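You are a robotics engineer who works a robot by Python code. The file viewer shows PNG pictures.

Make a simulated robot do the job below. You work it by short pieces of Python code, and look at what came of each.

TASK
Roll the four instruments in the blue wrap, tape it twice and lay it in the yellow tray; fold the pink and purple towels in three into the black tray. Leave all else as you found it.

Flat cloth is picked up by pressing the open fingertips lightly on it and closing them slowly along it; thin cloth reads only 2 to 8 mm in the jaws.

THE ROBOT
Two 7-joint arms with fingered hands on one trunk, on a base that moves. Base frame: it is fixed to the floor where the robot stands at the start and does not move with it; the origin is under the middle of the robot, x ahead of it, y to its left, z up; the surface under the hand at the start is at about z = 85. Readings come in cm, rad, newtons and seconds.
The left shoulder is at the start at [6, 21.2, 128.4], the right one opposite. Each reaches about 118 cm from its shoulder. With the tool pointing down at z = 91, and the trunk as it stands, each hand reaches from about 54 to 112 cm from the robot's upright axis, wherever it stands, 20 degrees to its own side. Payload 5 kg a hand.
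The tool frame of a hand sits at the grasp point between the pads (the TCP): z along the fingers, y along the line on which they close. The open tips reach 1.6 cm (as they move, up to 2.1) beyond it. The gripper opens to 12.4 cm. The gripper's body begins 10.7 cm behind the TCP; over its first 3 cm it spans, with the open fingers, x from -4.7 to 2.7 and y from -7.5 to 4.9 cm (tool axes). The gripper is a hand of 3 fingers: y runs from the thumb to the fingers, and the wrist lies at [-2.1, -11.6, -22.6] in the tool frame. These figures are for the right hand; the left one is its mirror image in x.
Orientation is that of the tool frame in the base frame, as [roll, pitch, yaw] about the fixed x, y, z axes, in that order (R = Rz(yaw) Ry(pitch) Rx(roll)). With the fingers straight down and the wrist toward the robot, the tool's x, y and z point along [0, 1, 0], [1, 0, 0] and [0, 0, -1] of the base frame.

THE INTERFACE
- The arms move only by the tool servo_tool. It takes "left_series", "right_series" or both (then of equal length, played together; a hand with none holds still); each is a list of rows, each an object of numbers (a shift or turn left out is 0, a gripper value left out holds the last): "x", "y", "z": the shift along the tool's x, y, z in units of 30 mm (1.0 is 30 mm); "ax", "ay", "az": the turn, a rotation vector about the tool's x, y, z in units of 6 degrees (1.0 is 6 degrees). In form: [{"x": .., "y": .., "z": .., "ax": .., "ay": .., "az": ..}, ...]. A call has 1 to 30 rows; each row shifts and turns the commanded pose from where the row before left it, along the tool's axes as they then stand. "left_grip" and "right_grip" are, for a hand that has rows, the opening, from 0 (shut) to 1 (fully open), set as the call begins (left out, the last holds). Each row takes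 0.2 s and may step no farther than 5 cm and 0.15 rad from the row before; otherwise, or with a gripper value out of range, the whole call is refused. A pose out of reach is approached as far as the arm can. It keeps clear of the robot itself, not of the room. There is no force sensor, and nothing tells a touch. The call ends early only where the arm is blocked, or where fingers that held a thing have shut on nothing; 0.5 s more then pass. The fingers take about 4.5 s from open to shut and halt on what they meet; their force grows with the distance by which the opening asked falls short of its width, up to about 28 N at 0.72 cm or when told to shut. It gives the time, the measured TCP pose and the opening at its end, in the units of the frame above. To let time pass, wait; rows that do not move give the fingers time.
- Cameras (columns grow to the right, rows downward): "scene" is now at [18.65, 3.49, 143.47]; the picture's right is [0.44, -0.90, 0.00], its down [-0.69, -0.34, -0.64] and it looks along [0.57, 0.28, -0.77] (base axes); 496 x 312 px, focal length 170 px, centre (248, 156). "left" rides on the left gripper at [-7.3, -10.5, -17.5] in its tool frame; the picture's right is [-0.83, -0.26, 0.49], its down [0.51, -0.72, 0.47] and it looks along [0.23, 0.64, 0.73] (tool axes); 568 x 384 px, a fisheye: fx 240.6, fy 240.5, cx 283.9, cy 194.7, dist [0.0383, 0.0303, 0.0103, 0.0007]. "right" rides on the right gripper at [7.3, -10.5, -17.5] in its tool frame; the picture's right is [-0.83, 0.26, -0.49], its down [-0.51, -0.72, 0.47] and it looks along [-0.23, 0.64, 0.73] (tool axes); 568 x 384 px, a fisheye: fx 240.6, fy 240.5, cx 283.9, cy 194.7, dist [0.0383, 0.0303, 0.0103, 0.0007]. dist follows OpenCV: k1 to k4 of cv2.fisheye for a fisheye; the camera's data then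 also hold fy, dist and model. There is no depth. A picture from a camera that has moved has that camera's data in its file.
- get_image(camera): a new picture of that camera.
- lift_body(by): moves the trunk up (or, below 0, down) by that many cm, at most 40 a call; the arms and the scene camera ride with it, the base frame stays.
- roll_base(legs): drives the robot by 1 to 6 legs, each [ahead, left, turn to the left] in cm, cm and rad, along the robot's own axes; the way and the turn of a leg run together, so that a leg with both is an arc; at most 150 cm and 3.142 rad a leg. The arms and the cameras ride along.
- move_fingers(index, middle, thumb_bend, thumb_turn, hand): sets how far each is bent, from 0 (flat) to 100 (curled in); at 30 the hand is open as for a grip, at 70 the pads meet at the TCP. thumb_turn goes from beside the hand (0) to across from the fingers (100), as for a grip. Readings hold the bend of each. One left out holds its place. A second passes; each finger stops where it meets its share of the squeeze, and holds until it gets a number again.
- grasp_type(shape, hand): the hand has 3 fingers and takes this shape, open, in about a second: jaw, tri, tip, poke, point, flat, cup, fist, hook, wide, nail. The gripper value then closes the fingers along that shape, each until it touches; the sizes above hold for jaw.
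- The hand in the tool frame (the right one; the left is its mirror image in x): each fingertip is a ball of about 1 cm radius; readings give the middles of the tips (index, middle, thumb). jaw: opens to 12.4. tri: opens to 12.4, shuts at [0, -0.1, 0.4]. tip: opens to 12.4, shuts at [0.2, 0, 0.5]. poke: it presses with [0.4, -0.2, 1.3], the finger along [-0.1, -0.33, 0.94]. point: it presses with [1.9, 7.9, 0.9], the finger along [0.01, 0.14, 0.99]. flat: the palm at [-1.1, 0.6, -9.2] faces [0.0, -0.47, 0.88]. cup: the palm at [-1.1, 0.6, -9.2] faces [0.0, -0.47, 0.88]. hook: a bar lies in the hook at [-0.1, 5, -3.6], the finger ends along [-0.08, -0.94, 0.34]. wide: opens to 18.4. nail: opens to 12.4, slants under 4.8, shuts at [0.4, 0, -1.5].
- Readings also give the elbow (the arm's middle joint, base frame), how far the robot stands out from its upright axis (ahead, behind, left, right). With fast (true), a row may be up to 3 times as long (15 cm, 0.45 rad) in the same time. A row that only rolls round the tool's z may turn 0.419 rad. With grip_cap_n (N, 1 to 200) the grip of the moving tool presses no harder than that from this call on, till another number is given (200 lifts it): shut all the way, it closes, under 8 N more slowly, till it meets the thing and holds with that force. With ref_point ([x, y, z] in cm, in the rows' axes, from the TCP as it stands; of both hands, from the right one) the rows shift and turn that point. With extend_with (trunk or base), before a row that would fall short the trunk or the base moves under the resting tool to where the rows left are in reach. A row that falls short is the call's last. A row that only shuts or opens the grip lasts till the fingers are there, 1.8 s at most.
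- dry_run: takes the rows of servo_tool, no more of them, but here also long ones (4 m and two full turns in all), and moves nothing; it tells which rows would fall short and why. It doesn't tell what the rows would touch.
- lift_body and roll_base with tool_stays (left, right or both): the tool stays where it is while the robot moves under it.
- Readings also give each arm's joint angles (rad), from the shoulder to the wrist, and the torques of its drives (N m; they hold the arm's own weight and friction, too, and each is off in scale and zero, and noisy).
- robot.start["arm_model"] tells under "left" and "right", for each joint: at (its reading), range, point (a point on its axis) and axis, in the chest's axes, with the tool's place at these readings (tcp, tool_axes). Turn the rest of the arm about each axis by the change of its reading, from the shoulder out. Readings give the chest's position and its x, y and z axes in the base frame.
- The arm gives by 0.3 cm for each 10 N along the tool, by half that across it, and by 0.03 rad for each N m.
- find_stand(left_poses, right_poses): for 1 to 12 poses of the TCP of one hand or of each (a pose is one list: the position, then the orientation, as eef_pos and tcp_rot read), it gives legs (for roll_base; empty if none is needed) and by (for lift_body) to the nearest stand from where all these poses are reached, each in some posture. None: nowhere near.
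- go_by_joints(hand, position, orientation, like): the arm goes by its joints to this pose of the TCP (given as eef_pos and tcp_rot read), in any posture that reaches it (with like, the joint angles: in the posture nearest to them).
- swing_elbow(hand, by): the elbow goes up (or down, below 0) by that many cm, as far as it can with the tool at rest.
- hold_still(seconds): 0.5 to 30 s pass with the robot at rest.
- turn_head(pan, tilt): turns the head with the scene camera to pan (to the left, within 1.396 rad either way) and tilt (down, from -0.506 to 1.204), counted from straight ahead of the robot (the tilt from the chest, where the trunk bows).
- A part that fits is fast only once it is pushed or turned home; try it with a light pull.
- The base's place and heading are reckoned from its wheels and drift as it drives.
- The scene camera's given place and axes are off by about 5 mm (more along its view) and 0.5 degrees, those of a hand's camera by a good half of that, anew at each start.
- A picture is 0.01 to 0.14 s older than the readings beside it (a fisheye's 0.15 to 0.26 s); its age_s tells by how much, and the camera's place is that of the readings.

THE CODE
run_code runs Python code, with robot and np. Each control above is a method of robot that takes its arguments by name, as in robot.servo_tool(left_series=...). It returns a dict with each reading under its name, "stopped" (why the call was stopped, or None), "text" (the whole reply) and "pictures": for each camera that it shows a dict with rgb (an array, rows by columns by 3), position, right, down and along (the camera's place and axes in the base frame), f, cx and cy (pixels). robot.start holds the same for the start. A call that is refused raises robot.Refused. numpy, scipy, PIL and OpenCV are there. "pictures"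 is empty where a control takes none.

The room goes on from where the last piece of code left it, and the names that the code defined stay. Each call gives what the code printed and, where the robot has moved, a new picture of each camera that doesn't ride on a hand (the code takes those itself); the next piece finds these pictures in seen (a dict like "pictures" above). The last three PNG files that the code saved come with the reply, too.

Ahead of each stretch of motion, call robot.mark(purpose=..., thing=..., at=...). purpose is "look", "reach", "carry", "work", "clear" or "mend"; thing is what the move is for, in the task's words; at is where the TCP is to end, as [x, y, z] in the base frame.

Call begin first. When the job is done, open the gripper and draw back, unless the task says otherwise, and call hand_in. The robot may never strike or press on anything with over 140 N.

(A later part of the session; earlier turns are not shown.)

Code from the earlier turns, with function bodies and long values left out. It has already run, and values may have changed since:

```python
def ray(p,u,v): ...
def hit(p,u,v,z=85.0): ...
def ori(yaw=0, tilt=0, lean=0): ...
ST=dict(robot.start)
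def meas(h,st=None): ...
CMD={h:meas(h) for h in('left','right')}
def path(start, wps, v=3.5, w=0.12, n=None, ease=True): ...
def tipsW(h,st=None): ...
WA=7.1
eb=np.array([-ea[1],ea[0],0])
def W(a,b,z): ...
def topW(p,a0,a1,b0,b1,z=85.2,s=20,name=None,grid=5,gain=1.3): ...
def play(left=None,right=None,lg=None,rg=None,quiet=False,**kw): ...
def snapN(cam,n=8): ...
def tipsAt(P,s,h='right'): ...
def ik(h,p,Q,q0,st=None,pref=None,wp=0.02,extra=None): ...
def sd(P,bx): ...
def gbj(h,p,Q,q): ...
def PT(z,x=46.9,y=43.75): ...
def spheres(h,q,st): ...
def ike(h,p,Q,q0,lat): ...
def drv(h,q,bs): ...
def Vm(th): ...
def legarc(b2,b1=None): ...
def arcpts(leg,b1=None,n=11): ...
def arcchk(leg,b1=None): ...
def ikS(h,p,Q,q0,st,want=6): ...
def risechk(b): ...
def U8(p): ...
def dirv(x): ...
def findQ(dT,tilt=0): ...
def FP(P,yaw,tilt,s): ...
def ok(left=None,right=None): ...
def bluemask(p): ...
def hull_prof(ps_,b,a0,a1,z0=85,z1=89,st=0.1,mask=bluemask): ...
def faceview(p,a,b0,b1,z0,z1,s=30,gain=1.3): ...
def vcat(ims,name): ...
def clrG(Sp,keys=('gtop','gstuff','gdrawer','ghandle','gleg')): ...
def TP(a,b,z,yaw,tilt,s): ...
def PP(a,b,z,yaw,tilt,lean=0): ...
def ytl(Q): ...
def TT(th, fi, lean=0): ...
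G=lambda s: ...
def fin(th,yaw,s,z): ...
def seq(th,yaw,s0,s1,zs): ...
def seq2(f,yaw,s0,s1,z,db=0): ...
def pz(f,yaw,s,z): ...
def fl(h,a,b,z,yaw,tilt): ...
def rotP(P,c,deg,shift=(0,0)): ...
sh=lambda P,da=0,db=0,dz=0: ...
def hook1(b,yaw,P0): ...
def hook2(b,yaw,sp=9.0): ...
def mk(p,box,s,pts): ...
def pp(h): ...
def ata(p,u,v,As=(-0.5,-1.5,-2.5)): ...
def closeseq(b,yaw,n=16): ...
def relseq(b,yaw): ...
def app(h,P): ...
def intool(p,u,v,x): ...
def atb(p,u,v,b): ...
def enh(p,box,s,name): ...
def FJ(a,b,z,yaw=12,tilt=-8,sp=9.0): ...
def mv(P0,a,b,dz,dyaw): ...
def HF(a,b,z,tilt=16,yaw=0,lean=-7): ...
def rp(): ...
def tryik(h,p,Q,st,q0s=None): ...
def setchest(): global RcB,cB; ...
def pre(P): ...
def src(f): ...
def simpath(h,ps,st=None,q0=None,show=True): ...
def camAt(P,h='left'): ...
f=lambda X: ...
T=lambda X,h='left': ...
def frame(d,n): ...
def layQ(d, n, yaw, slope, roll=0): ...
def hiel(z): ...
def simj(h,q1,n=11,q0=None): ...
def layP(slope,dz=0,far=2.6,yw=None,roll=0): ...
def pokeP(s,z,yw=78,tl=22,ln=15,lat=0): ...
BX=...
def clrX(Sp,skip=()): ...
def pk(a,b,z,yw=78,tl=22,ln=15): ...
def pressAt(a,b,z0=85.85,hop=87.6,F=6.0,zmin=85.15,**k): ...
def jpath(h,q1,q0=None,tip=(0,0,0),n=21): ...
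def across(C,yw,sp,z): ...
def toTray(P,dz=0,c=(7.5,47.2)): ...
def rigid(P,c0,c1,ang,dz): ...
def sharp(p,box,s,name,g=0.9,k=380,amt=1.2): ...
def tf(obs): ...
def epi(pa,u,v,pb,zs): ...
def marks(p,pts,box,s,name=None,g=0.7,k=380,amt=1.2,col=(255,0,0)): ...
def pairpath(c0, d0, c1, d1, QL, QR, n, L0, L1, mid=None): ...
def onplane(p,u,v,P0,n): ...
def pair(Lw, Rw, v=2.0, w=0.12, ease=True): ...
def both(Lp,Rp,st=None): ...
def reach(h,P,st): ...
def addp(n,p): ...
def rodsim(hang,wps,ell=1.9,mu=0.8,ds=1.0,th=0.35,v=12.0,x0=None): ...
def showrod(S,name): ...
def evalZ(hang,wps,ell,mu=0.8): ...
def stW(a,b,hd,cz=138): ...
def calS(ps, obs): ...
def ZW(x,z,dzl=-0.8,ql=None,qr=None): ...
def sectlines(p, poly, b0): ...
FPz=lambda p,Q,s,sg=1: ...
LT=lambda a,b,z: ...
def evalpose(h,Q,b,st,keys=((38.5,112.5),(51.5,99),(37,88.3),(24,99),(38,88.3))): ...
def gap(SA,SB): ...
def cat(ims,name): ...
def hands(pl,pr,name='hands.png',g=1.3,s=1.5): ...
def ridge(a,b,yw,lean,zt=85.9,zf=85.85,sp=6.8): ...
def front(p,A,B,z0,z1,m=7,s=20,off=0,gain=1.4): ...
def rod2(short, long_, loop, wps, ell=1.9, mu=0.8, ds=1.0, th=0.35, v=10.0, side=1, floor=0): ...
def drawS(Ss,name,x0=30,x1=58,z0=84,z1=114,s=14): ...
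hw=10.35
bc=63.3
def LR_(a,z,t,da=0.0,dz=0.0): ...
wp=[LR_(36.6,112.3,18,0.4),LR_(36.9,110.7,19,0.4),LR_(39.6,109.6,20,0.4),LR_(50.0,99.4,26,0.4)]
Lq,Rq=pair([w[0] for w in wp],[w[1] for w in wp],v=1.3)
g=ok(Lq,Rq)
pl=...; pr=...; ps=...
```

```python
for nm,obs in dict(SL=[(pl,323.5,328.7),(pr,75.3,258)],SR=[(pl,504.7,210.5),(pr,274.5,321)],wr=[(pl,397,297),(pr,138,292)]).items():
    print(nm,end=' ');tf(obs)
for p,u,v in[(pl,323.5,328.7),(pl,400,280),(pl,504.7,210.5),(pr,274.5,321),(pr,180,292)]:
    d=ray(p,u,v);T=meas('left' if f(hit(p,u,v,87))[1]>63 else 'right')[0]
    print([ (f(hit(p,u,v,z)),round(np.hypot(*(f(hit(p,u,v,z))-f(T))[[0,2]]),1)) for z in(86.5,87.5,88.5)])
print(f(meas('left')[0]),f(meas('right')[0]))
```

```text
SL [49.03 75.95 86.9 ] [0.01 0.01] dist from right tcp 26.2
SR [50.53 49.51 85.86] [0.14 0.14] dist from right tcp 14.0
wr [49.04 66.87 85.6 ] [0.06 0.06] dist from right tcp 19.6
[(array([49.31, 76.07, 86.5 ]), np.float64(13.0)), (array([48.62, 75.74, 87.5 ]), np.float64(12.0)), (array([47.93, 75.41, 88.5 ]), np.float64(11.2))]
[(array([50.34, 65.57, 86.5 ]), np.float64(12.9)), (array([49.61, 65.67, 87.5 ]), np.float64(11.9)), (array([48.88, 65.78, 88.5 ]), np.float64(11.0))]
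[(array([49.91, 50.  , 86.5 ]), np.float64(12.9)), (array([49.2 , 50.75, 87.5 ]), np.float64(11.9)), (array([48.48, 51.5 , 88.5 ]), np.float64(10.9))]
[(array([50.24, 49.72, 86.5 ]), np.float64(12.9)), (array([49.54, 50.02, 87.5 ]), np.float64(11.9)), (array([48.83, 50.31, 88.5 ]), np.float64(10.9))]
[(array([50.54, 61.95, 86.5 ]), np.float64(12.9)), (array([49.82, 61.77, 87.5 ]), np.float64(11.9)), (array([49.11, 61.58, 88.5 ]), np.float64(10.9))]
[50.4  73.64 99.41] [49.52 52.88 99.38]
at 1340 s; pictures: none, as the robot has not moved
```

```python
wp=[LR_(50.7,98.5,26,0.6),LR_(49.6,97.8,26,0.5),LR_(46.5,96.4,27,0.3),LR_(45.0,95.1,28,0.2)]
Lq,Rq=pair([w[0] for w in wp],[w[1] for w in wp],v=1.0);g=ok(Lq,Rq);print(g,len(Lq))
if g:
    robot.mark(purpose='work',thing='purple towel',at=list(wp[-1][0][0]))
    play(Lq,Rq,quiet=True)
    pl=snapN('left',4);pr=snapN('right',4);hands(pl,pr,g=1.8)
```

```text
True 11
at 1342 s; pictures: scene, hands.png
```

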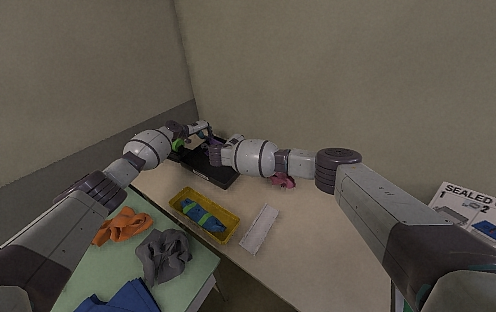

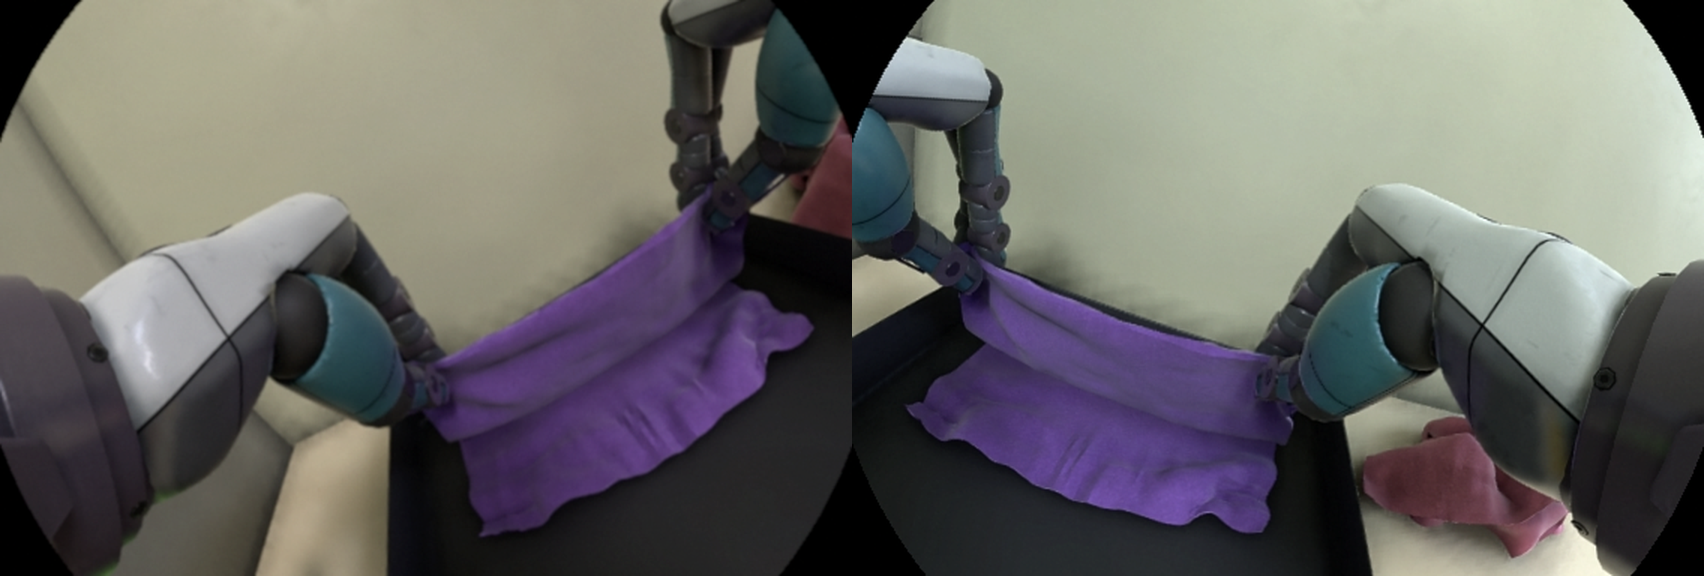

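```python
T0=BX['btray']
def wbox(lo,hi):return (T0[0],T0[1],np.array(lo,float),np.array(hi,float))
RIM=dict(near=wbox([23.2,46.3,85],[24.4,80.4,89.9]),far=wbox([52.4,46.3,85],[53.6,80.4,89.9]),rgt=wbox([23.2,46.3,85],[53.6,47.4,89.9]),lft=wbox([23.2,79.2,85],[53.6,80.4,89.9]),
  disp=wbox([22,82,85],[38,97,97]),roll=wbox([1,31,85],[15,64,92]))
def rimclr(h,P):
    q=ik(h,P[0],P[1],np.array(ST[h+'_joint angles']),st=ST)[0];S=spheres(h,q,ST)[0]
    return {k:(round(float((sd(S[:,:3],B)-S[:,3]).min()),1),int((sd(S[:,:3],B)-S[:,3]).argmin())) for k,B in RIM.items()}
for w in[LR_(42.5,92.8,30),LR_(38.4,88.3,30),LR_(36,90,30),LR_(38.4,88.3,24)]:
    print(rimclr('left',w[0]));print(rimclr('right',w[1]));print(tipsAt(w[0],2.1,'left'),tipsAt(w[1],5.5,'right'))
```

```text
{'near': (9.1, 11), 'far': (9.7, 12), 'rgt': (21.3, 18), 'lft': (4.8, 14), 'disp': (3.0, 11), 'roll': (11.3, 7)}
{'near': (8.3, 11), 'far': (9.7, 12), 'rgt': (4.6, 12), 'lft': (22.6, 18), 'disp': (22.1, 18), 'roll': (9.2, 10)}
[[43.47 72.76 92.88]
 [43.79 75.15 92.84]
 [41.69 73.69 91.91]] [[45.02 53.51 93.87]
 [45.13 51.17 93.33]
 [40.22 53.37 91.11]]
{'near': (3.3, 16), 'far': (12.5, 13), 'rgt': (19.5, 18), 'lft': (2.2, 14), 'disp': (-0.3, 11), 'roll': (5.9, 18)}
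{'near': (2.9, 16), 'far': (12.4, 13), 'rgt': (2.2, 14), 'lft': (20.5, 18), 'disp': (21.3, 18), 'roll': (3.6, 10)}
[[39.37 72.76 88.38]
 [39.69 75.15 88.34]
 [37.59 73.69 87.41]] [[40.92 53.51 89.37]
 [41.03 51.17 88.83]
 [36.12 53.37 86.61]]
{'near': (2.8, 14), 'far': (15.3, 12), 'rgt': (20.6, 18), 'lft': (2.9, 14), 'disp': (1.1, 11), 'roll': (6.3, 18)}
{'near': (2.8, 14), 'far': (15.3, 13), 'rgt': (2.9, 14), 'lft': (21.6, 18), 'disp': (21.8, 18), 'roll': (4.4, 11)}
[[36.97 72.76 90.08]
 [37.29 75.15 90.04]
 [35.19 73.69 89.11]] [[38.52 53.51 91.07]
 [38.63 51.17 90.53]
 [33.72 53.37 88.31]]
{'near': (4.7, 16), 'far': (11.8, 13), 'rgt': (20.1, 18), 'lft': (2.5, 14), 'disp': (0.8, 11), 'roll': (7.8, 18)}
{'near': (4.2, 16), 'far': (11.7, 13), 'rgt': (2.3, 14), 'lft': (21.6, 18), 'disp': (21.9, 18), 'roll': (6.0, 10)}
[[39.37 72.76 88.27]
 [39.7  75.14 88.21]
 [37.5  73.7  87.49]] [[41.   53.57 89.11]
 [41.12 51.24 88.56]
 [35.95 53.31 86.85]]
at 1342 s; pictures: none, as the robot has not moved
```

```python
for u,v in[(178,139),(178,143.5),(163,152),(170,153)]:
    d=ray(ps,u,v);o=ps['position']
    print((u,v),[f(o+d*((W(0,b,0)-o)@eb)/(d@eb)) for b in(84,88,92)])
for t,yw,ln in[(30,-5,-2),(24,-5,-2),(28,0,-2),(28,3,-2)]:
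    P=(W(38.4,bc+hw,88.3),ori(WA+yw,t,ln));q=ik('left',P[0],P[1],np.array(ST['left_joint angles']),st=ST)[0];S=spheres('left',q,ST)[0]
    print(t,yw,[(f(s[:3]).round(0).tolist(),s[3]) for s in S[7:12]])
```

```text
(178, 139) [array([30.71, 84.  , 99.13]), array([33.11, 88.  , 96.14]), array([35.52, 92.  , 93.15])]
(178, 143.5) [array([29.81, 84.  , 96.52]), array([32.17, 88.  , 93.39]), array([34.53, 92.  , 90.27])]
(163, 152) [array([19.99, 84.  , 97.16]), array([21.82, 88.  , 94.07]), array([23.66, 92.  , 90.97])]
(170, 153) [array([23.36, 84.  , 94.04]), array([25.37, 88.  , 90.78]), array([27.39, 92.  , 87.52])]
30 -5 [([0.0, 69.0, 106.0], np.float64(7.5)), ([6.0, 72.0, 105.0], np.float64(7.0)), ([12.0, 75.0, 103.0], np.float64(5.0)), ([17.0, 78.0, 102.0], np.float64(5.8)), ([22.0, 78.0, 100.0], np.float64(5.5))]
24 -5 [([1.0, 70.0, 109.0], np.float64(7.5)), ([7.0, 73.0, 107.0], np.float64(7.0)), ([13.0, 75.0, 106.0], np.float64(5.0)), ([19.0, 78.0, 104.0], np.float64(5.8)), ([24.0, 78.0, 101.0], np.float64(5.5))]
28 0 [([-0.0, 69.0, 107.0], np.float64(7.5)), ([6.0, 71.0, 106.0], np.float64(7.0)), ([12.0, 74.0, 104.0], np.float64(5.0)), ([18.0, 76.0, 103.0], np.float64(5.8)), ([23.0, 76.0, 100.0], np.float64(5.5))]
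28 3 [([-1.0, 69.0, 108.0], np.float64(7.5)), ([5.0, 71.0, 106.0], np.float64(7.0)), ([11.0, 73.0, 104.0], np.float64(5.0)), ([17.0, 75.0, 103.0], np.float64(5.8)), ([22.0, 75.0, 100.0], np.float64(5.5))]
at 1342 s; pictures: none, as the robot has not moved
```

```python
def LR_(a,z,t,da=0.0,dz=0.0,yl=-3): return (W(a+da,bc+hw,z+dz),ori(WA+yl,t,-2)),(W(a-da,bc-hw,z-dz),ori(WA,t,14))
wp=[LR_(42.5,92.8,28,0.1),LR_(39.9,89.9,28),LR_(38.6,88.4,28)]
Lq,Rq=pair([w[0] for w in wp],[w[1] for w in wp],v=1.1);g=ok(Lq,Rq);print(g,len(Lq))
if g:
    robot.mark(purpose='work',thing='purple towel',at=list(wp[-1][0][0]))
    play(Lq,Rq,quiet=True)
    pl=snapN('left',4);pr=snapN('right',4);hands(pl,pr,g=1.8)
    cat([topW(U8(p),28,58,42,84,86.2,18,None,gain=2.2) for p in (pl,pr)],'top.png')
    for h in('left','right'):print(h,[f(t) for t in tipsW(h)])
```

```text
True 11
left [array([39.59, 73.12, 88.26]), array([39.25, 75.15, 88.28]), array([37.87, 73.92, 87.58])]
right [array([39.43, 53.52, 88.41]), array([38.96, 51.45, 87.9 ]), array([37.84, 53.07, 87.57])]
at 1345 s; pictures: scene, hands.png, top.png
```

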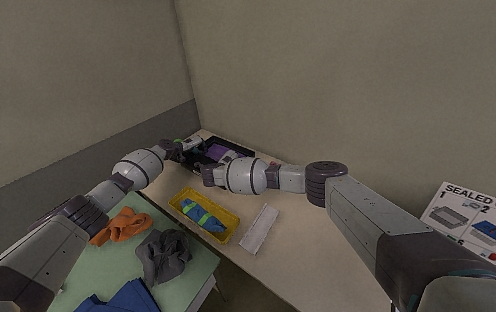

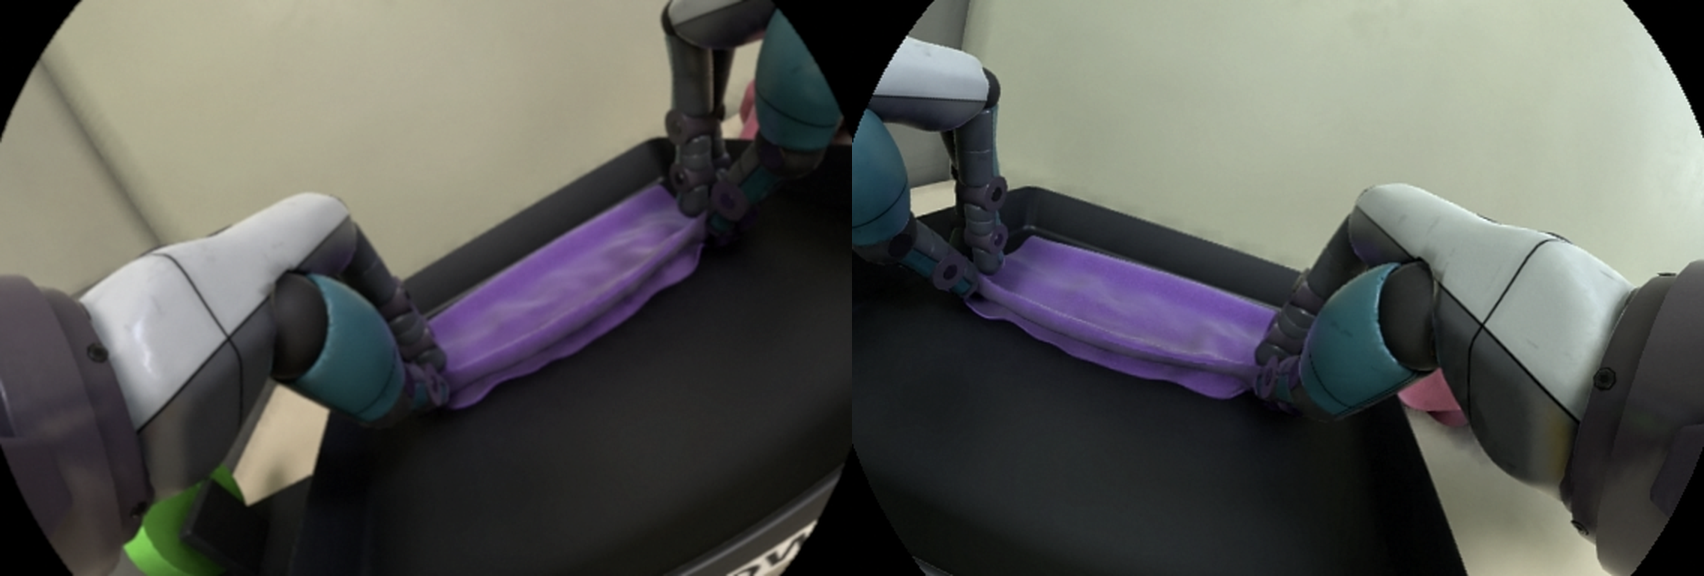

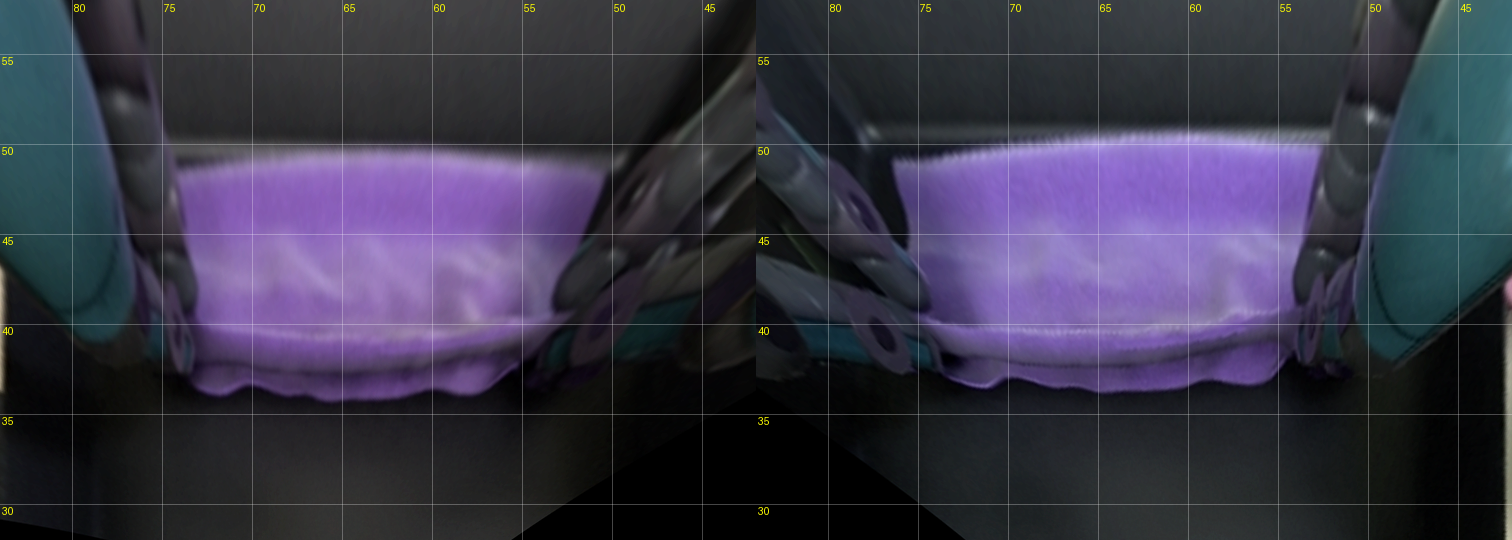

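```python
w=LR_(38.2,88.5,28);w2=LR_(37.4,88.9,27)
robot.mark(purpose='clear',thing='purple towel',at=list(w2[0][0]))
Lq=path(CMD['left'],[w[0]],n=3,ease=False);Rq=path(CMD['right'],[w[1]],n=3,ease=False)
Lq+=path(w[0],[w2[0]],n=4,ease=False);Rq+=path(w[1],[w2[1]],n=4,ease=False)
play(Lq,Rq,lg=G(6.5),rg=G(6.5),quiet=True)
pl=snapN('left',4);pr=snapN('right',4);hands(pl,pr,g=1.8)
for h in('left','right'):print(h,[f(t) for t in tipsW(h)])
```

```text
left [array([40.45, 72.52, 89.92]), array([40.51, 75.  , 89.81]), array([34.66, 73.73, 87.03])]
right [array([40.33, 53.45, 90.08]), array([40.45, 51.15, 89.47]), array([34.57, 53.31, 87.02])]
at 1347 s; pictures: scene, hands.png
```

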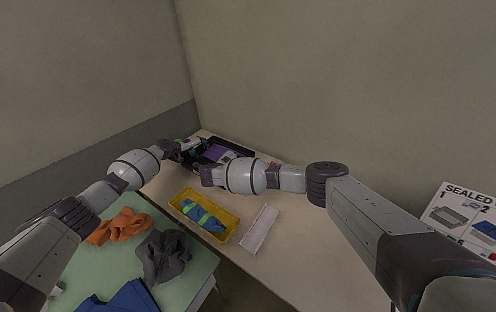

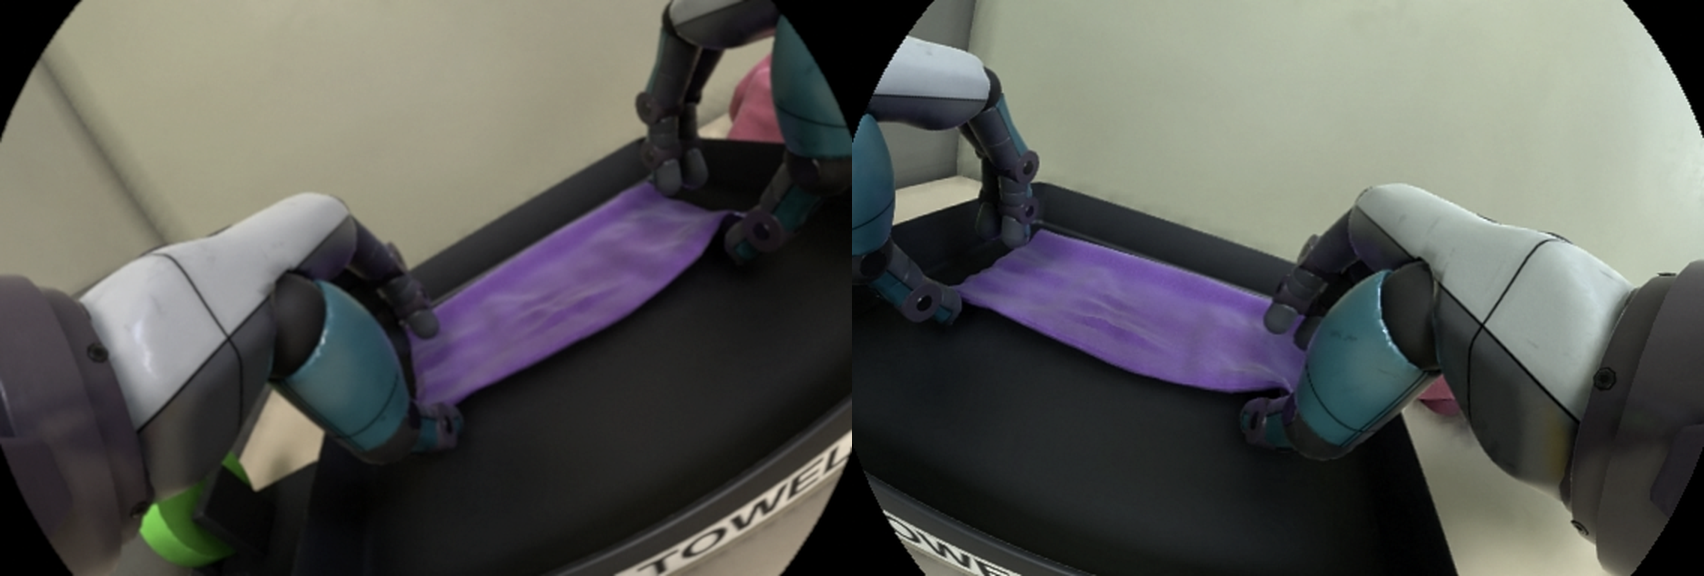

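```python
sharp(pl,(400,90,568,210),6,'l.png');sharp(pr,(10,130,170,250),6,'r.png')
cat([topW(U8(p),28,58,42,84,86.2,18,None,gain=2.2) for p in (pl,pr)],'top.png')
```

```text
at 1347 s; pictures: l.png, r.png, top.png
```

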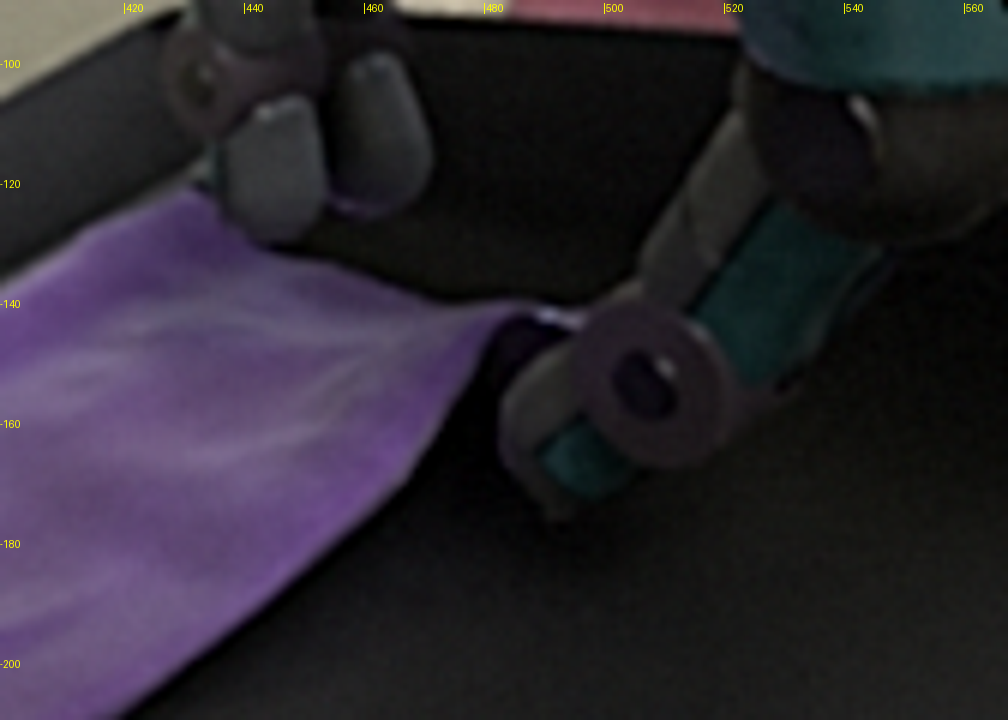

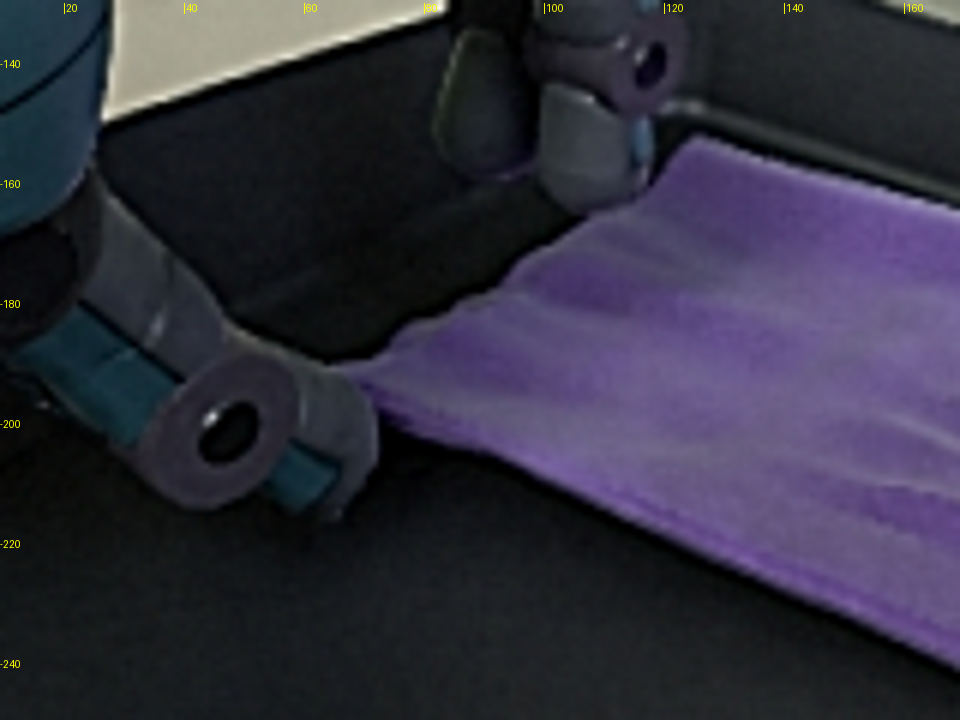

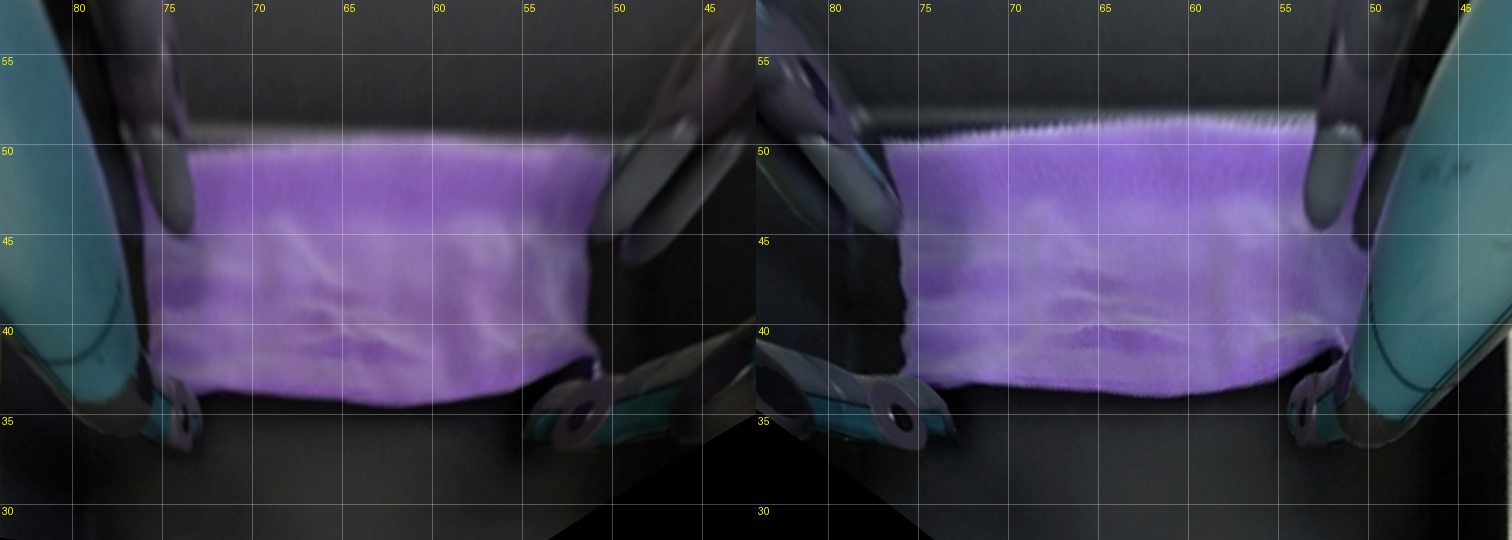

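```python
w1=LR_(35.8,90.2,26);w2=LR_(35.0,96,20)
Lw=[w1[0],w2[0],(W(33,70,106),ori(WA+8,8,-4))];Rw=[w1[1],w2[1],(W(34,40,103),ori(WA+4,4,6))]
Lq,Rq=pair(Lw,Rw,v=1.8);both(Lq,Rq);g=ok(Lq,Rq);print(g,len(Lq))
if g:
    robot.mark(purpose='clear',thing='purple towel',at=list(Lw[-1][0]))
    play(Lq,Rq,quiet=True)
    ps=snapN('scene',6);pl=snapN('left',4);pr=snapN('right',4);hands(pl,pr,g=1.6)
    cat([topW(U8(p),20,58,42,84,86.2,16,None,gain=2.2) for p in (pl,ps)],'top.png')
```

```text
left err [0. 0.] q [ 1.36  0.86 -1.29  1.42  1.31 -0.77  0.16] elbow [-26.  67. 128.] clr (-0.9, 'btray', 12) (-0.9, 'btray', 12)
right err [0. 0.] q [ 1.35  0.46 -1.45  1.83  0.55 -1.7   1.81] elbow [ 33.  -8. 123.] clr (-1.0, 'btray', 12) (-1.0, 'btray', 12)
between hands 3.7 rows 15
True 15
at 1350 s; pictures: scene, hands.png, top.png
```

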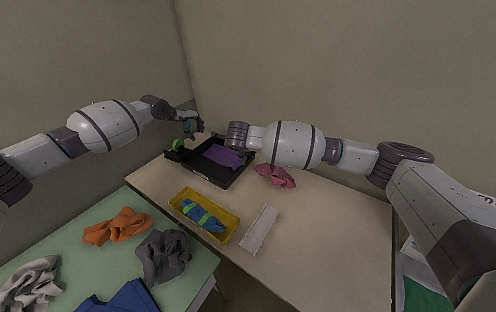

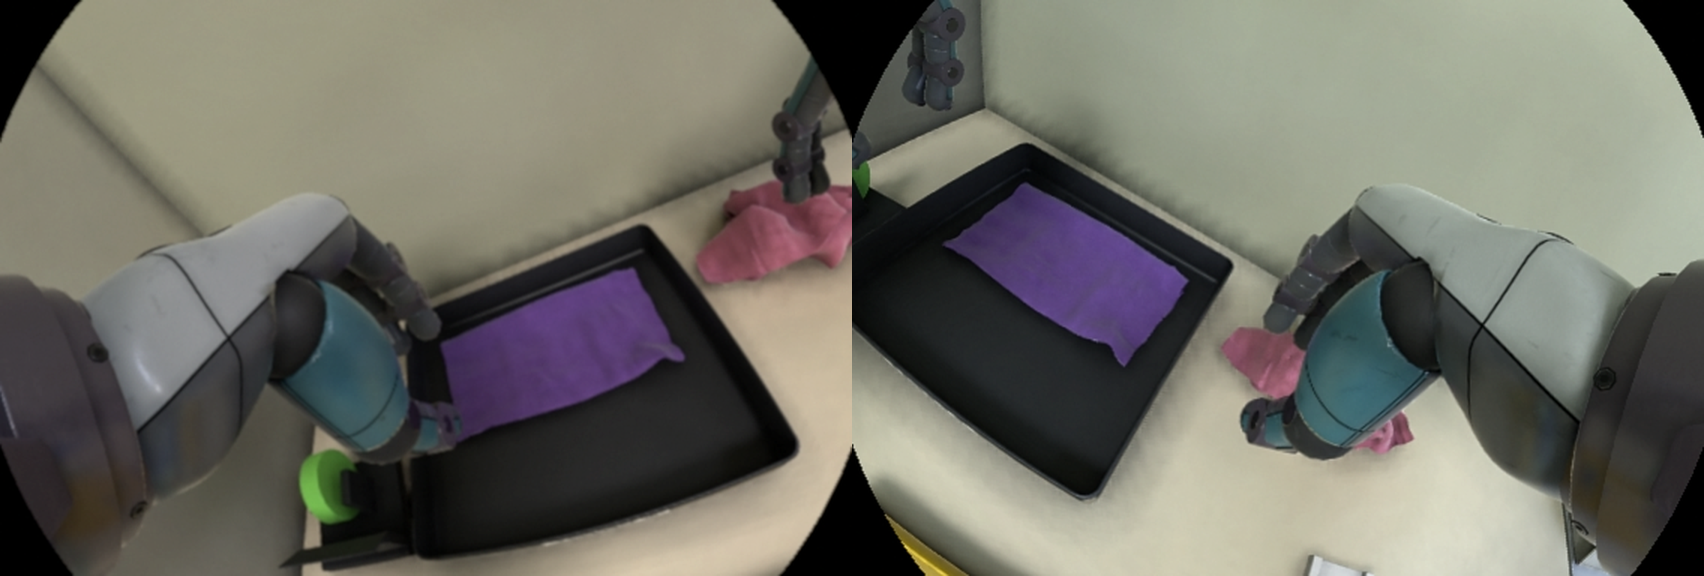

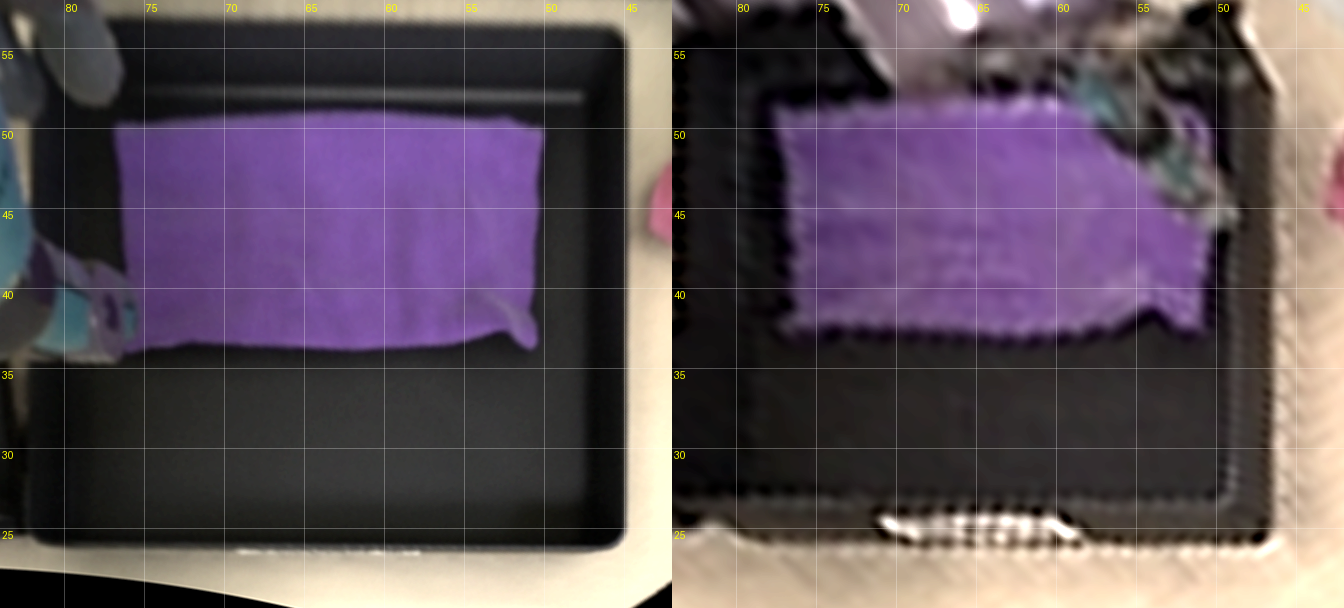

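```python
sharp(ps,(245,150,310,200),14,'sc.png')
cat([topW(U8(p),32,60,12,48,86.5,20,None,gain=1.7) for p in (ps,pr)],'top.png')
print(f(ps['position']),f(pr['position']),f(pl['position']))
```

```text
[-14.49   8.87 155.26] [ 21.76  44.59 120.37] [ 21.05  62.16 122.19]
at 1350 s; pictures: sc.png, top.png
```

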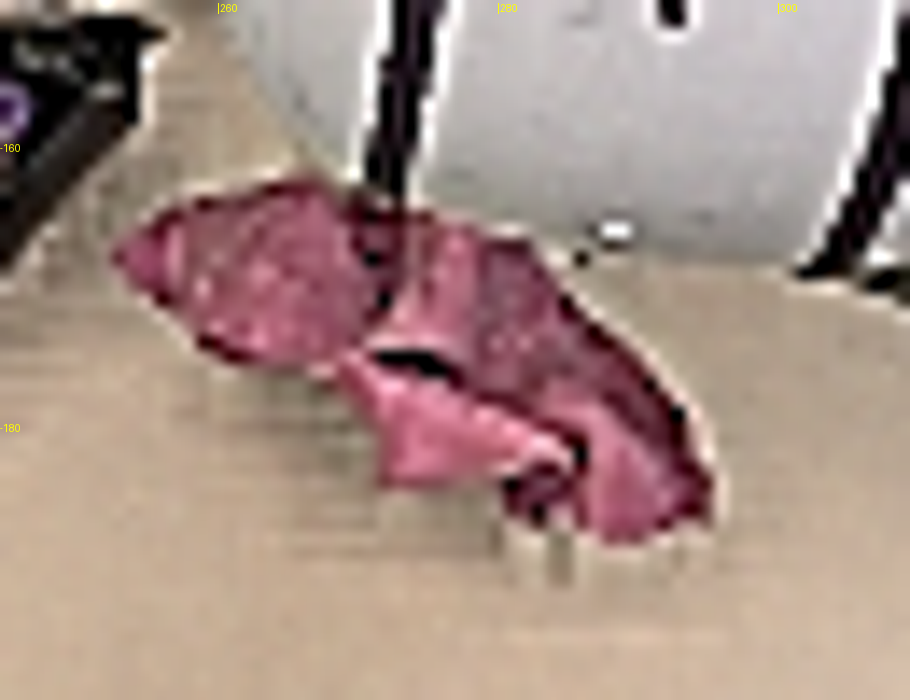

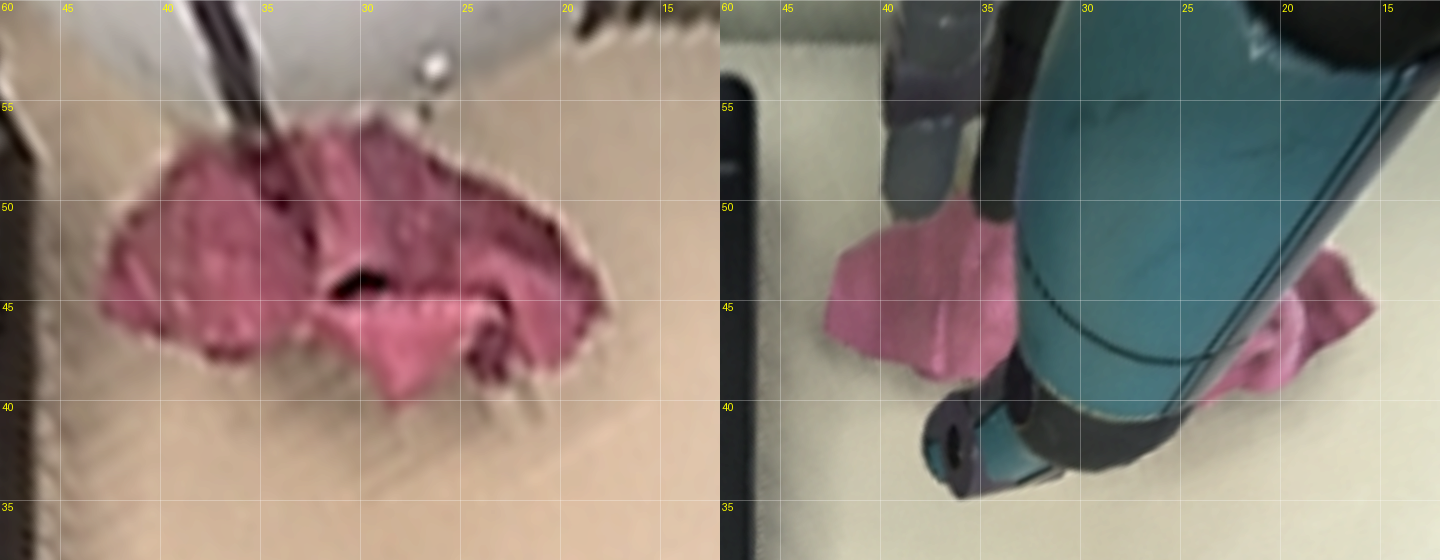

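```python
Lw=[(W(29,51,103),ori(WA+4,0,-10))];Rw=[(W(37,25,97),ori(WA+5,0,0))]
Lq,Rq=pair(Lw,Rw,v=2.4);both(Lq,Rq);g=ok(Lq,Rq);print(g,len(Lq))
if g:
    robot.mark(purpose='reach',thing='pink towel',at=list(Rw[-1][0]))
    play(Lq,Rq,quiet=True)
    ps=snapN('scene',6);pl=snapN('left',4);pr=snapN('right',4);hands(pl,pr,g=1.4)
    cat([topW(U8(p),32,60,12,48,86.5,22,None,gain=1.7) for p in (pl,pr)],'top.png')
```

```text
left err [0. 0.] q [ 1.36  0.86 -1.39  1.75  1.21 -0.88  0.5 ] elbow [-26.  67. 127.] clr (13.0, 'btray', 12) (13.0, 'btray', 12)
right err [0. 0.] q [ 1.29  0.74 -1.49  1.99  0.58 -1.61  1.72] elbow [ 33. -22. 123.] clr (13.1, 'rack', 12) (12.0, 'table', 12)
between hands 10.6 rows 11
True 11
at 1353 s; pictures: scene, hands.png, top.png
```

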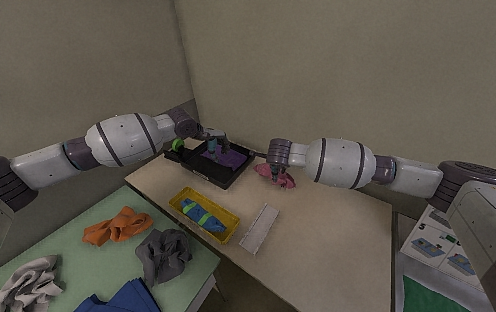

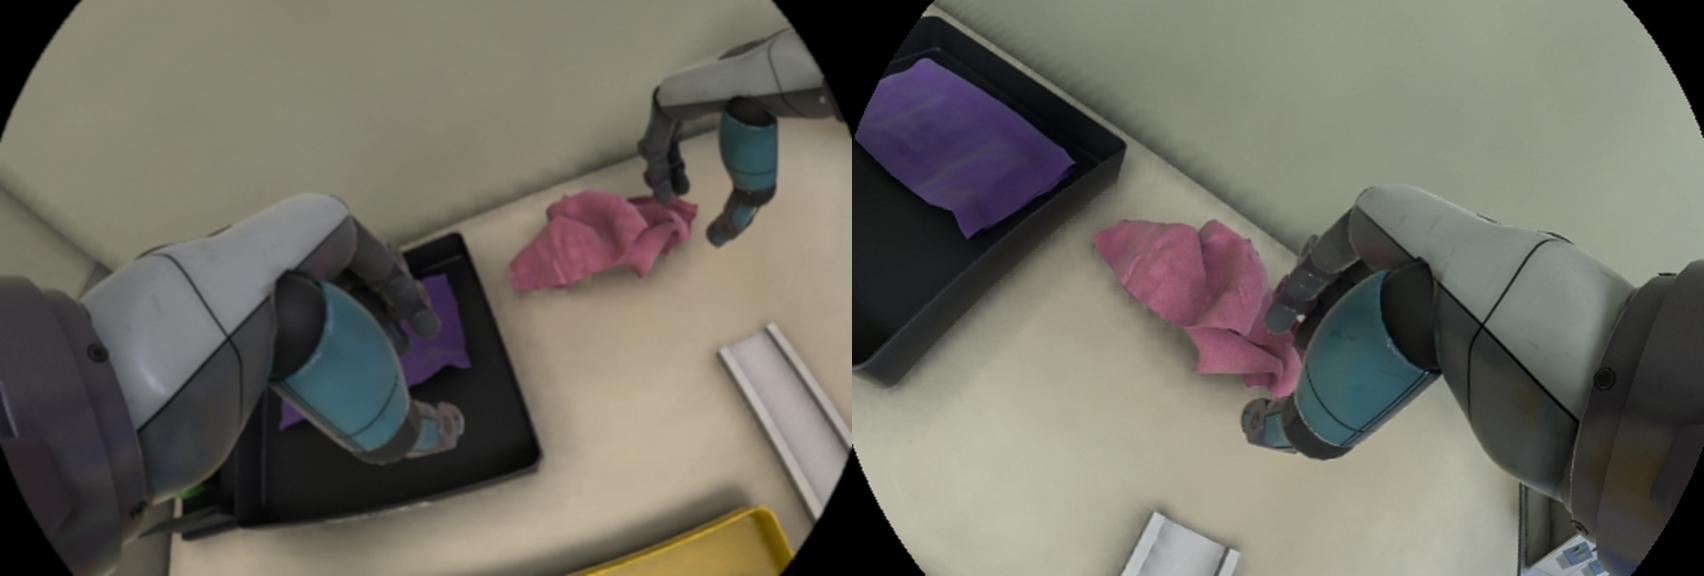

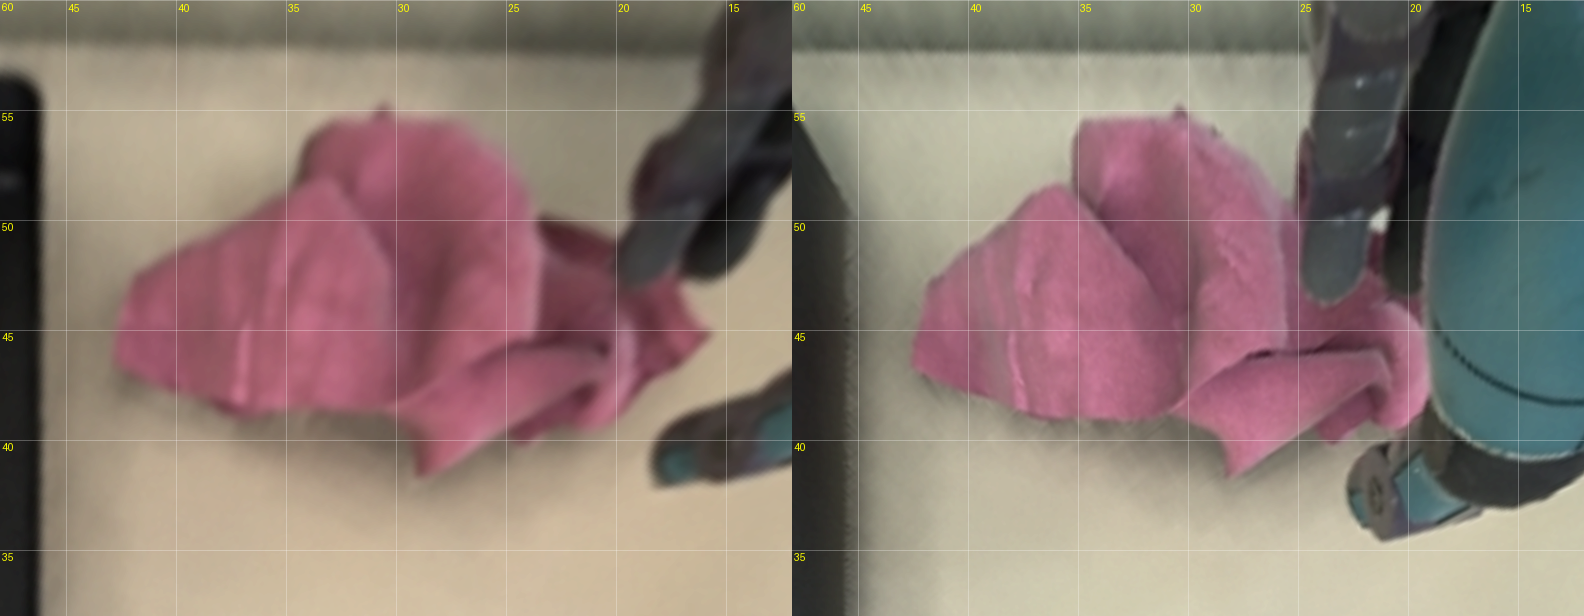

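```python
sharp(pl,(385,115,480,200),11,'l.png');sharp(pr,(200,185,310,280),10,'r.png')
```

```text
at 1353 s; pictures: l.png, r.png
```

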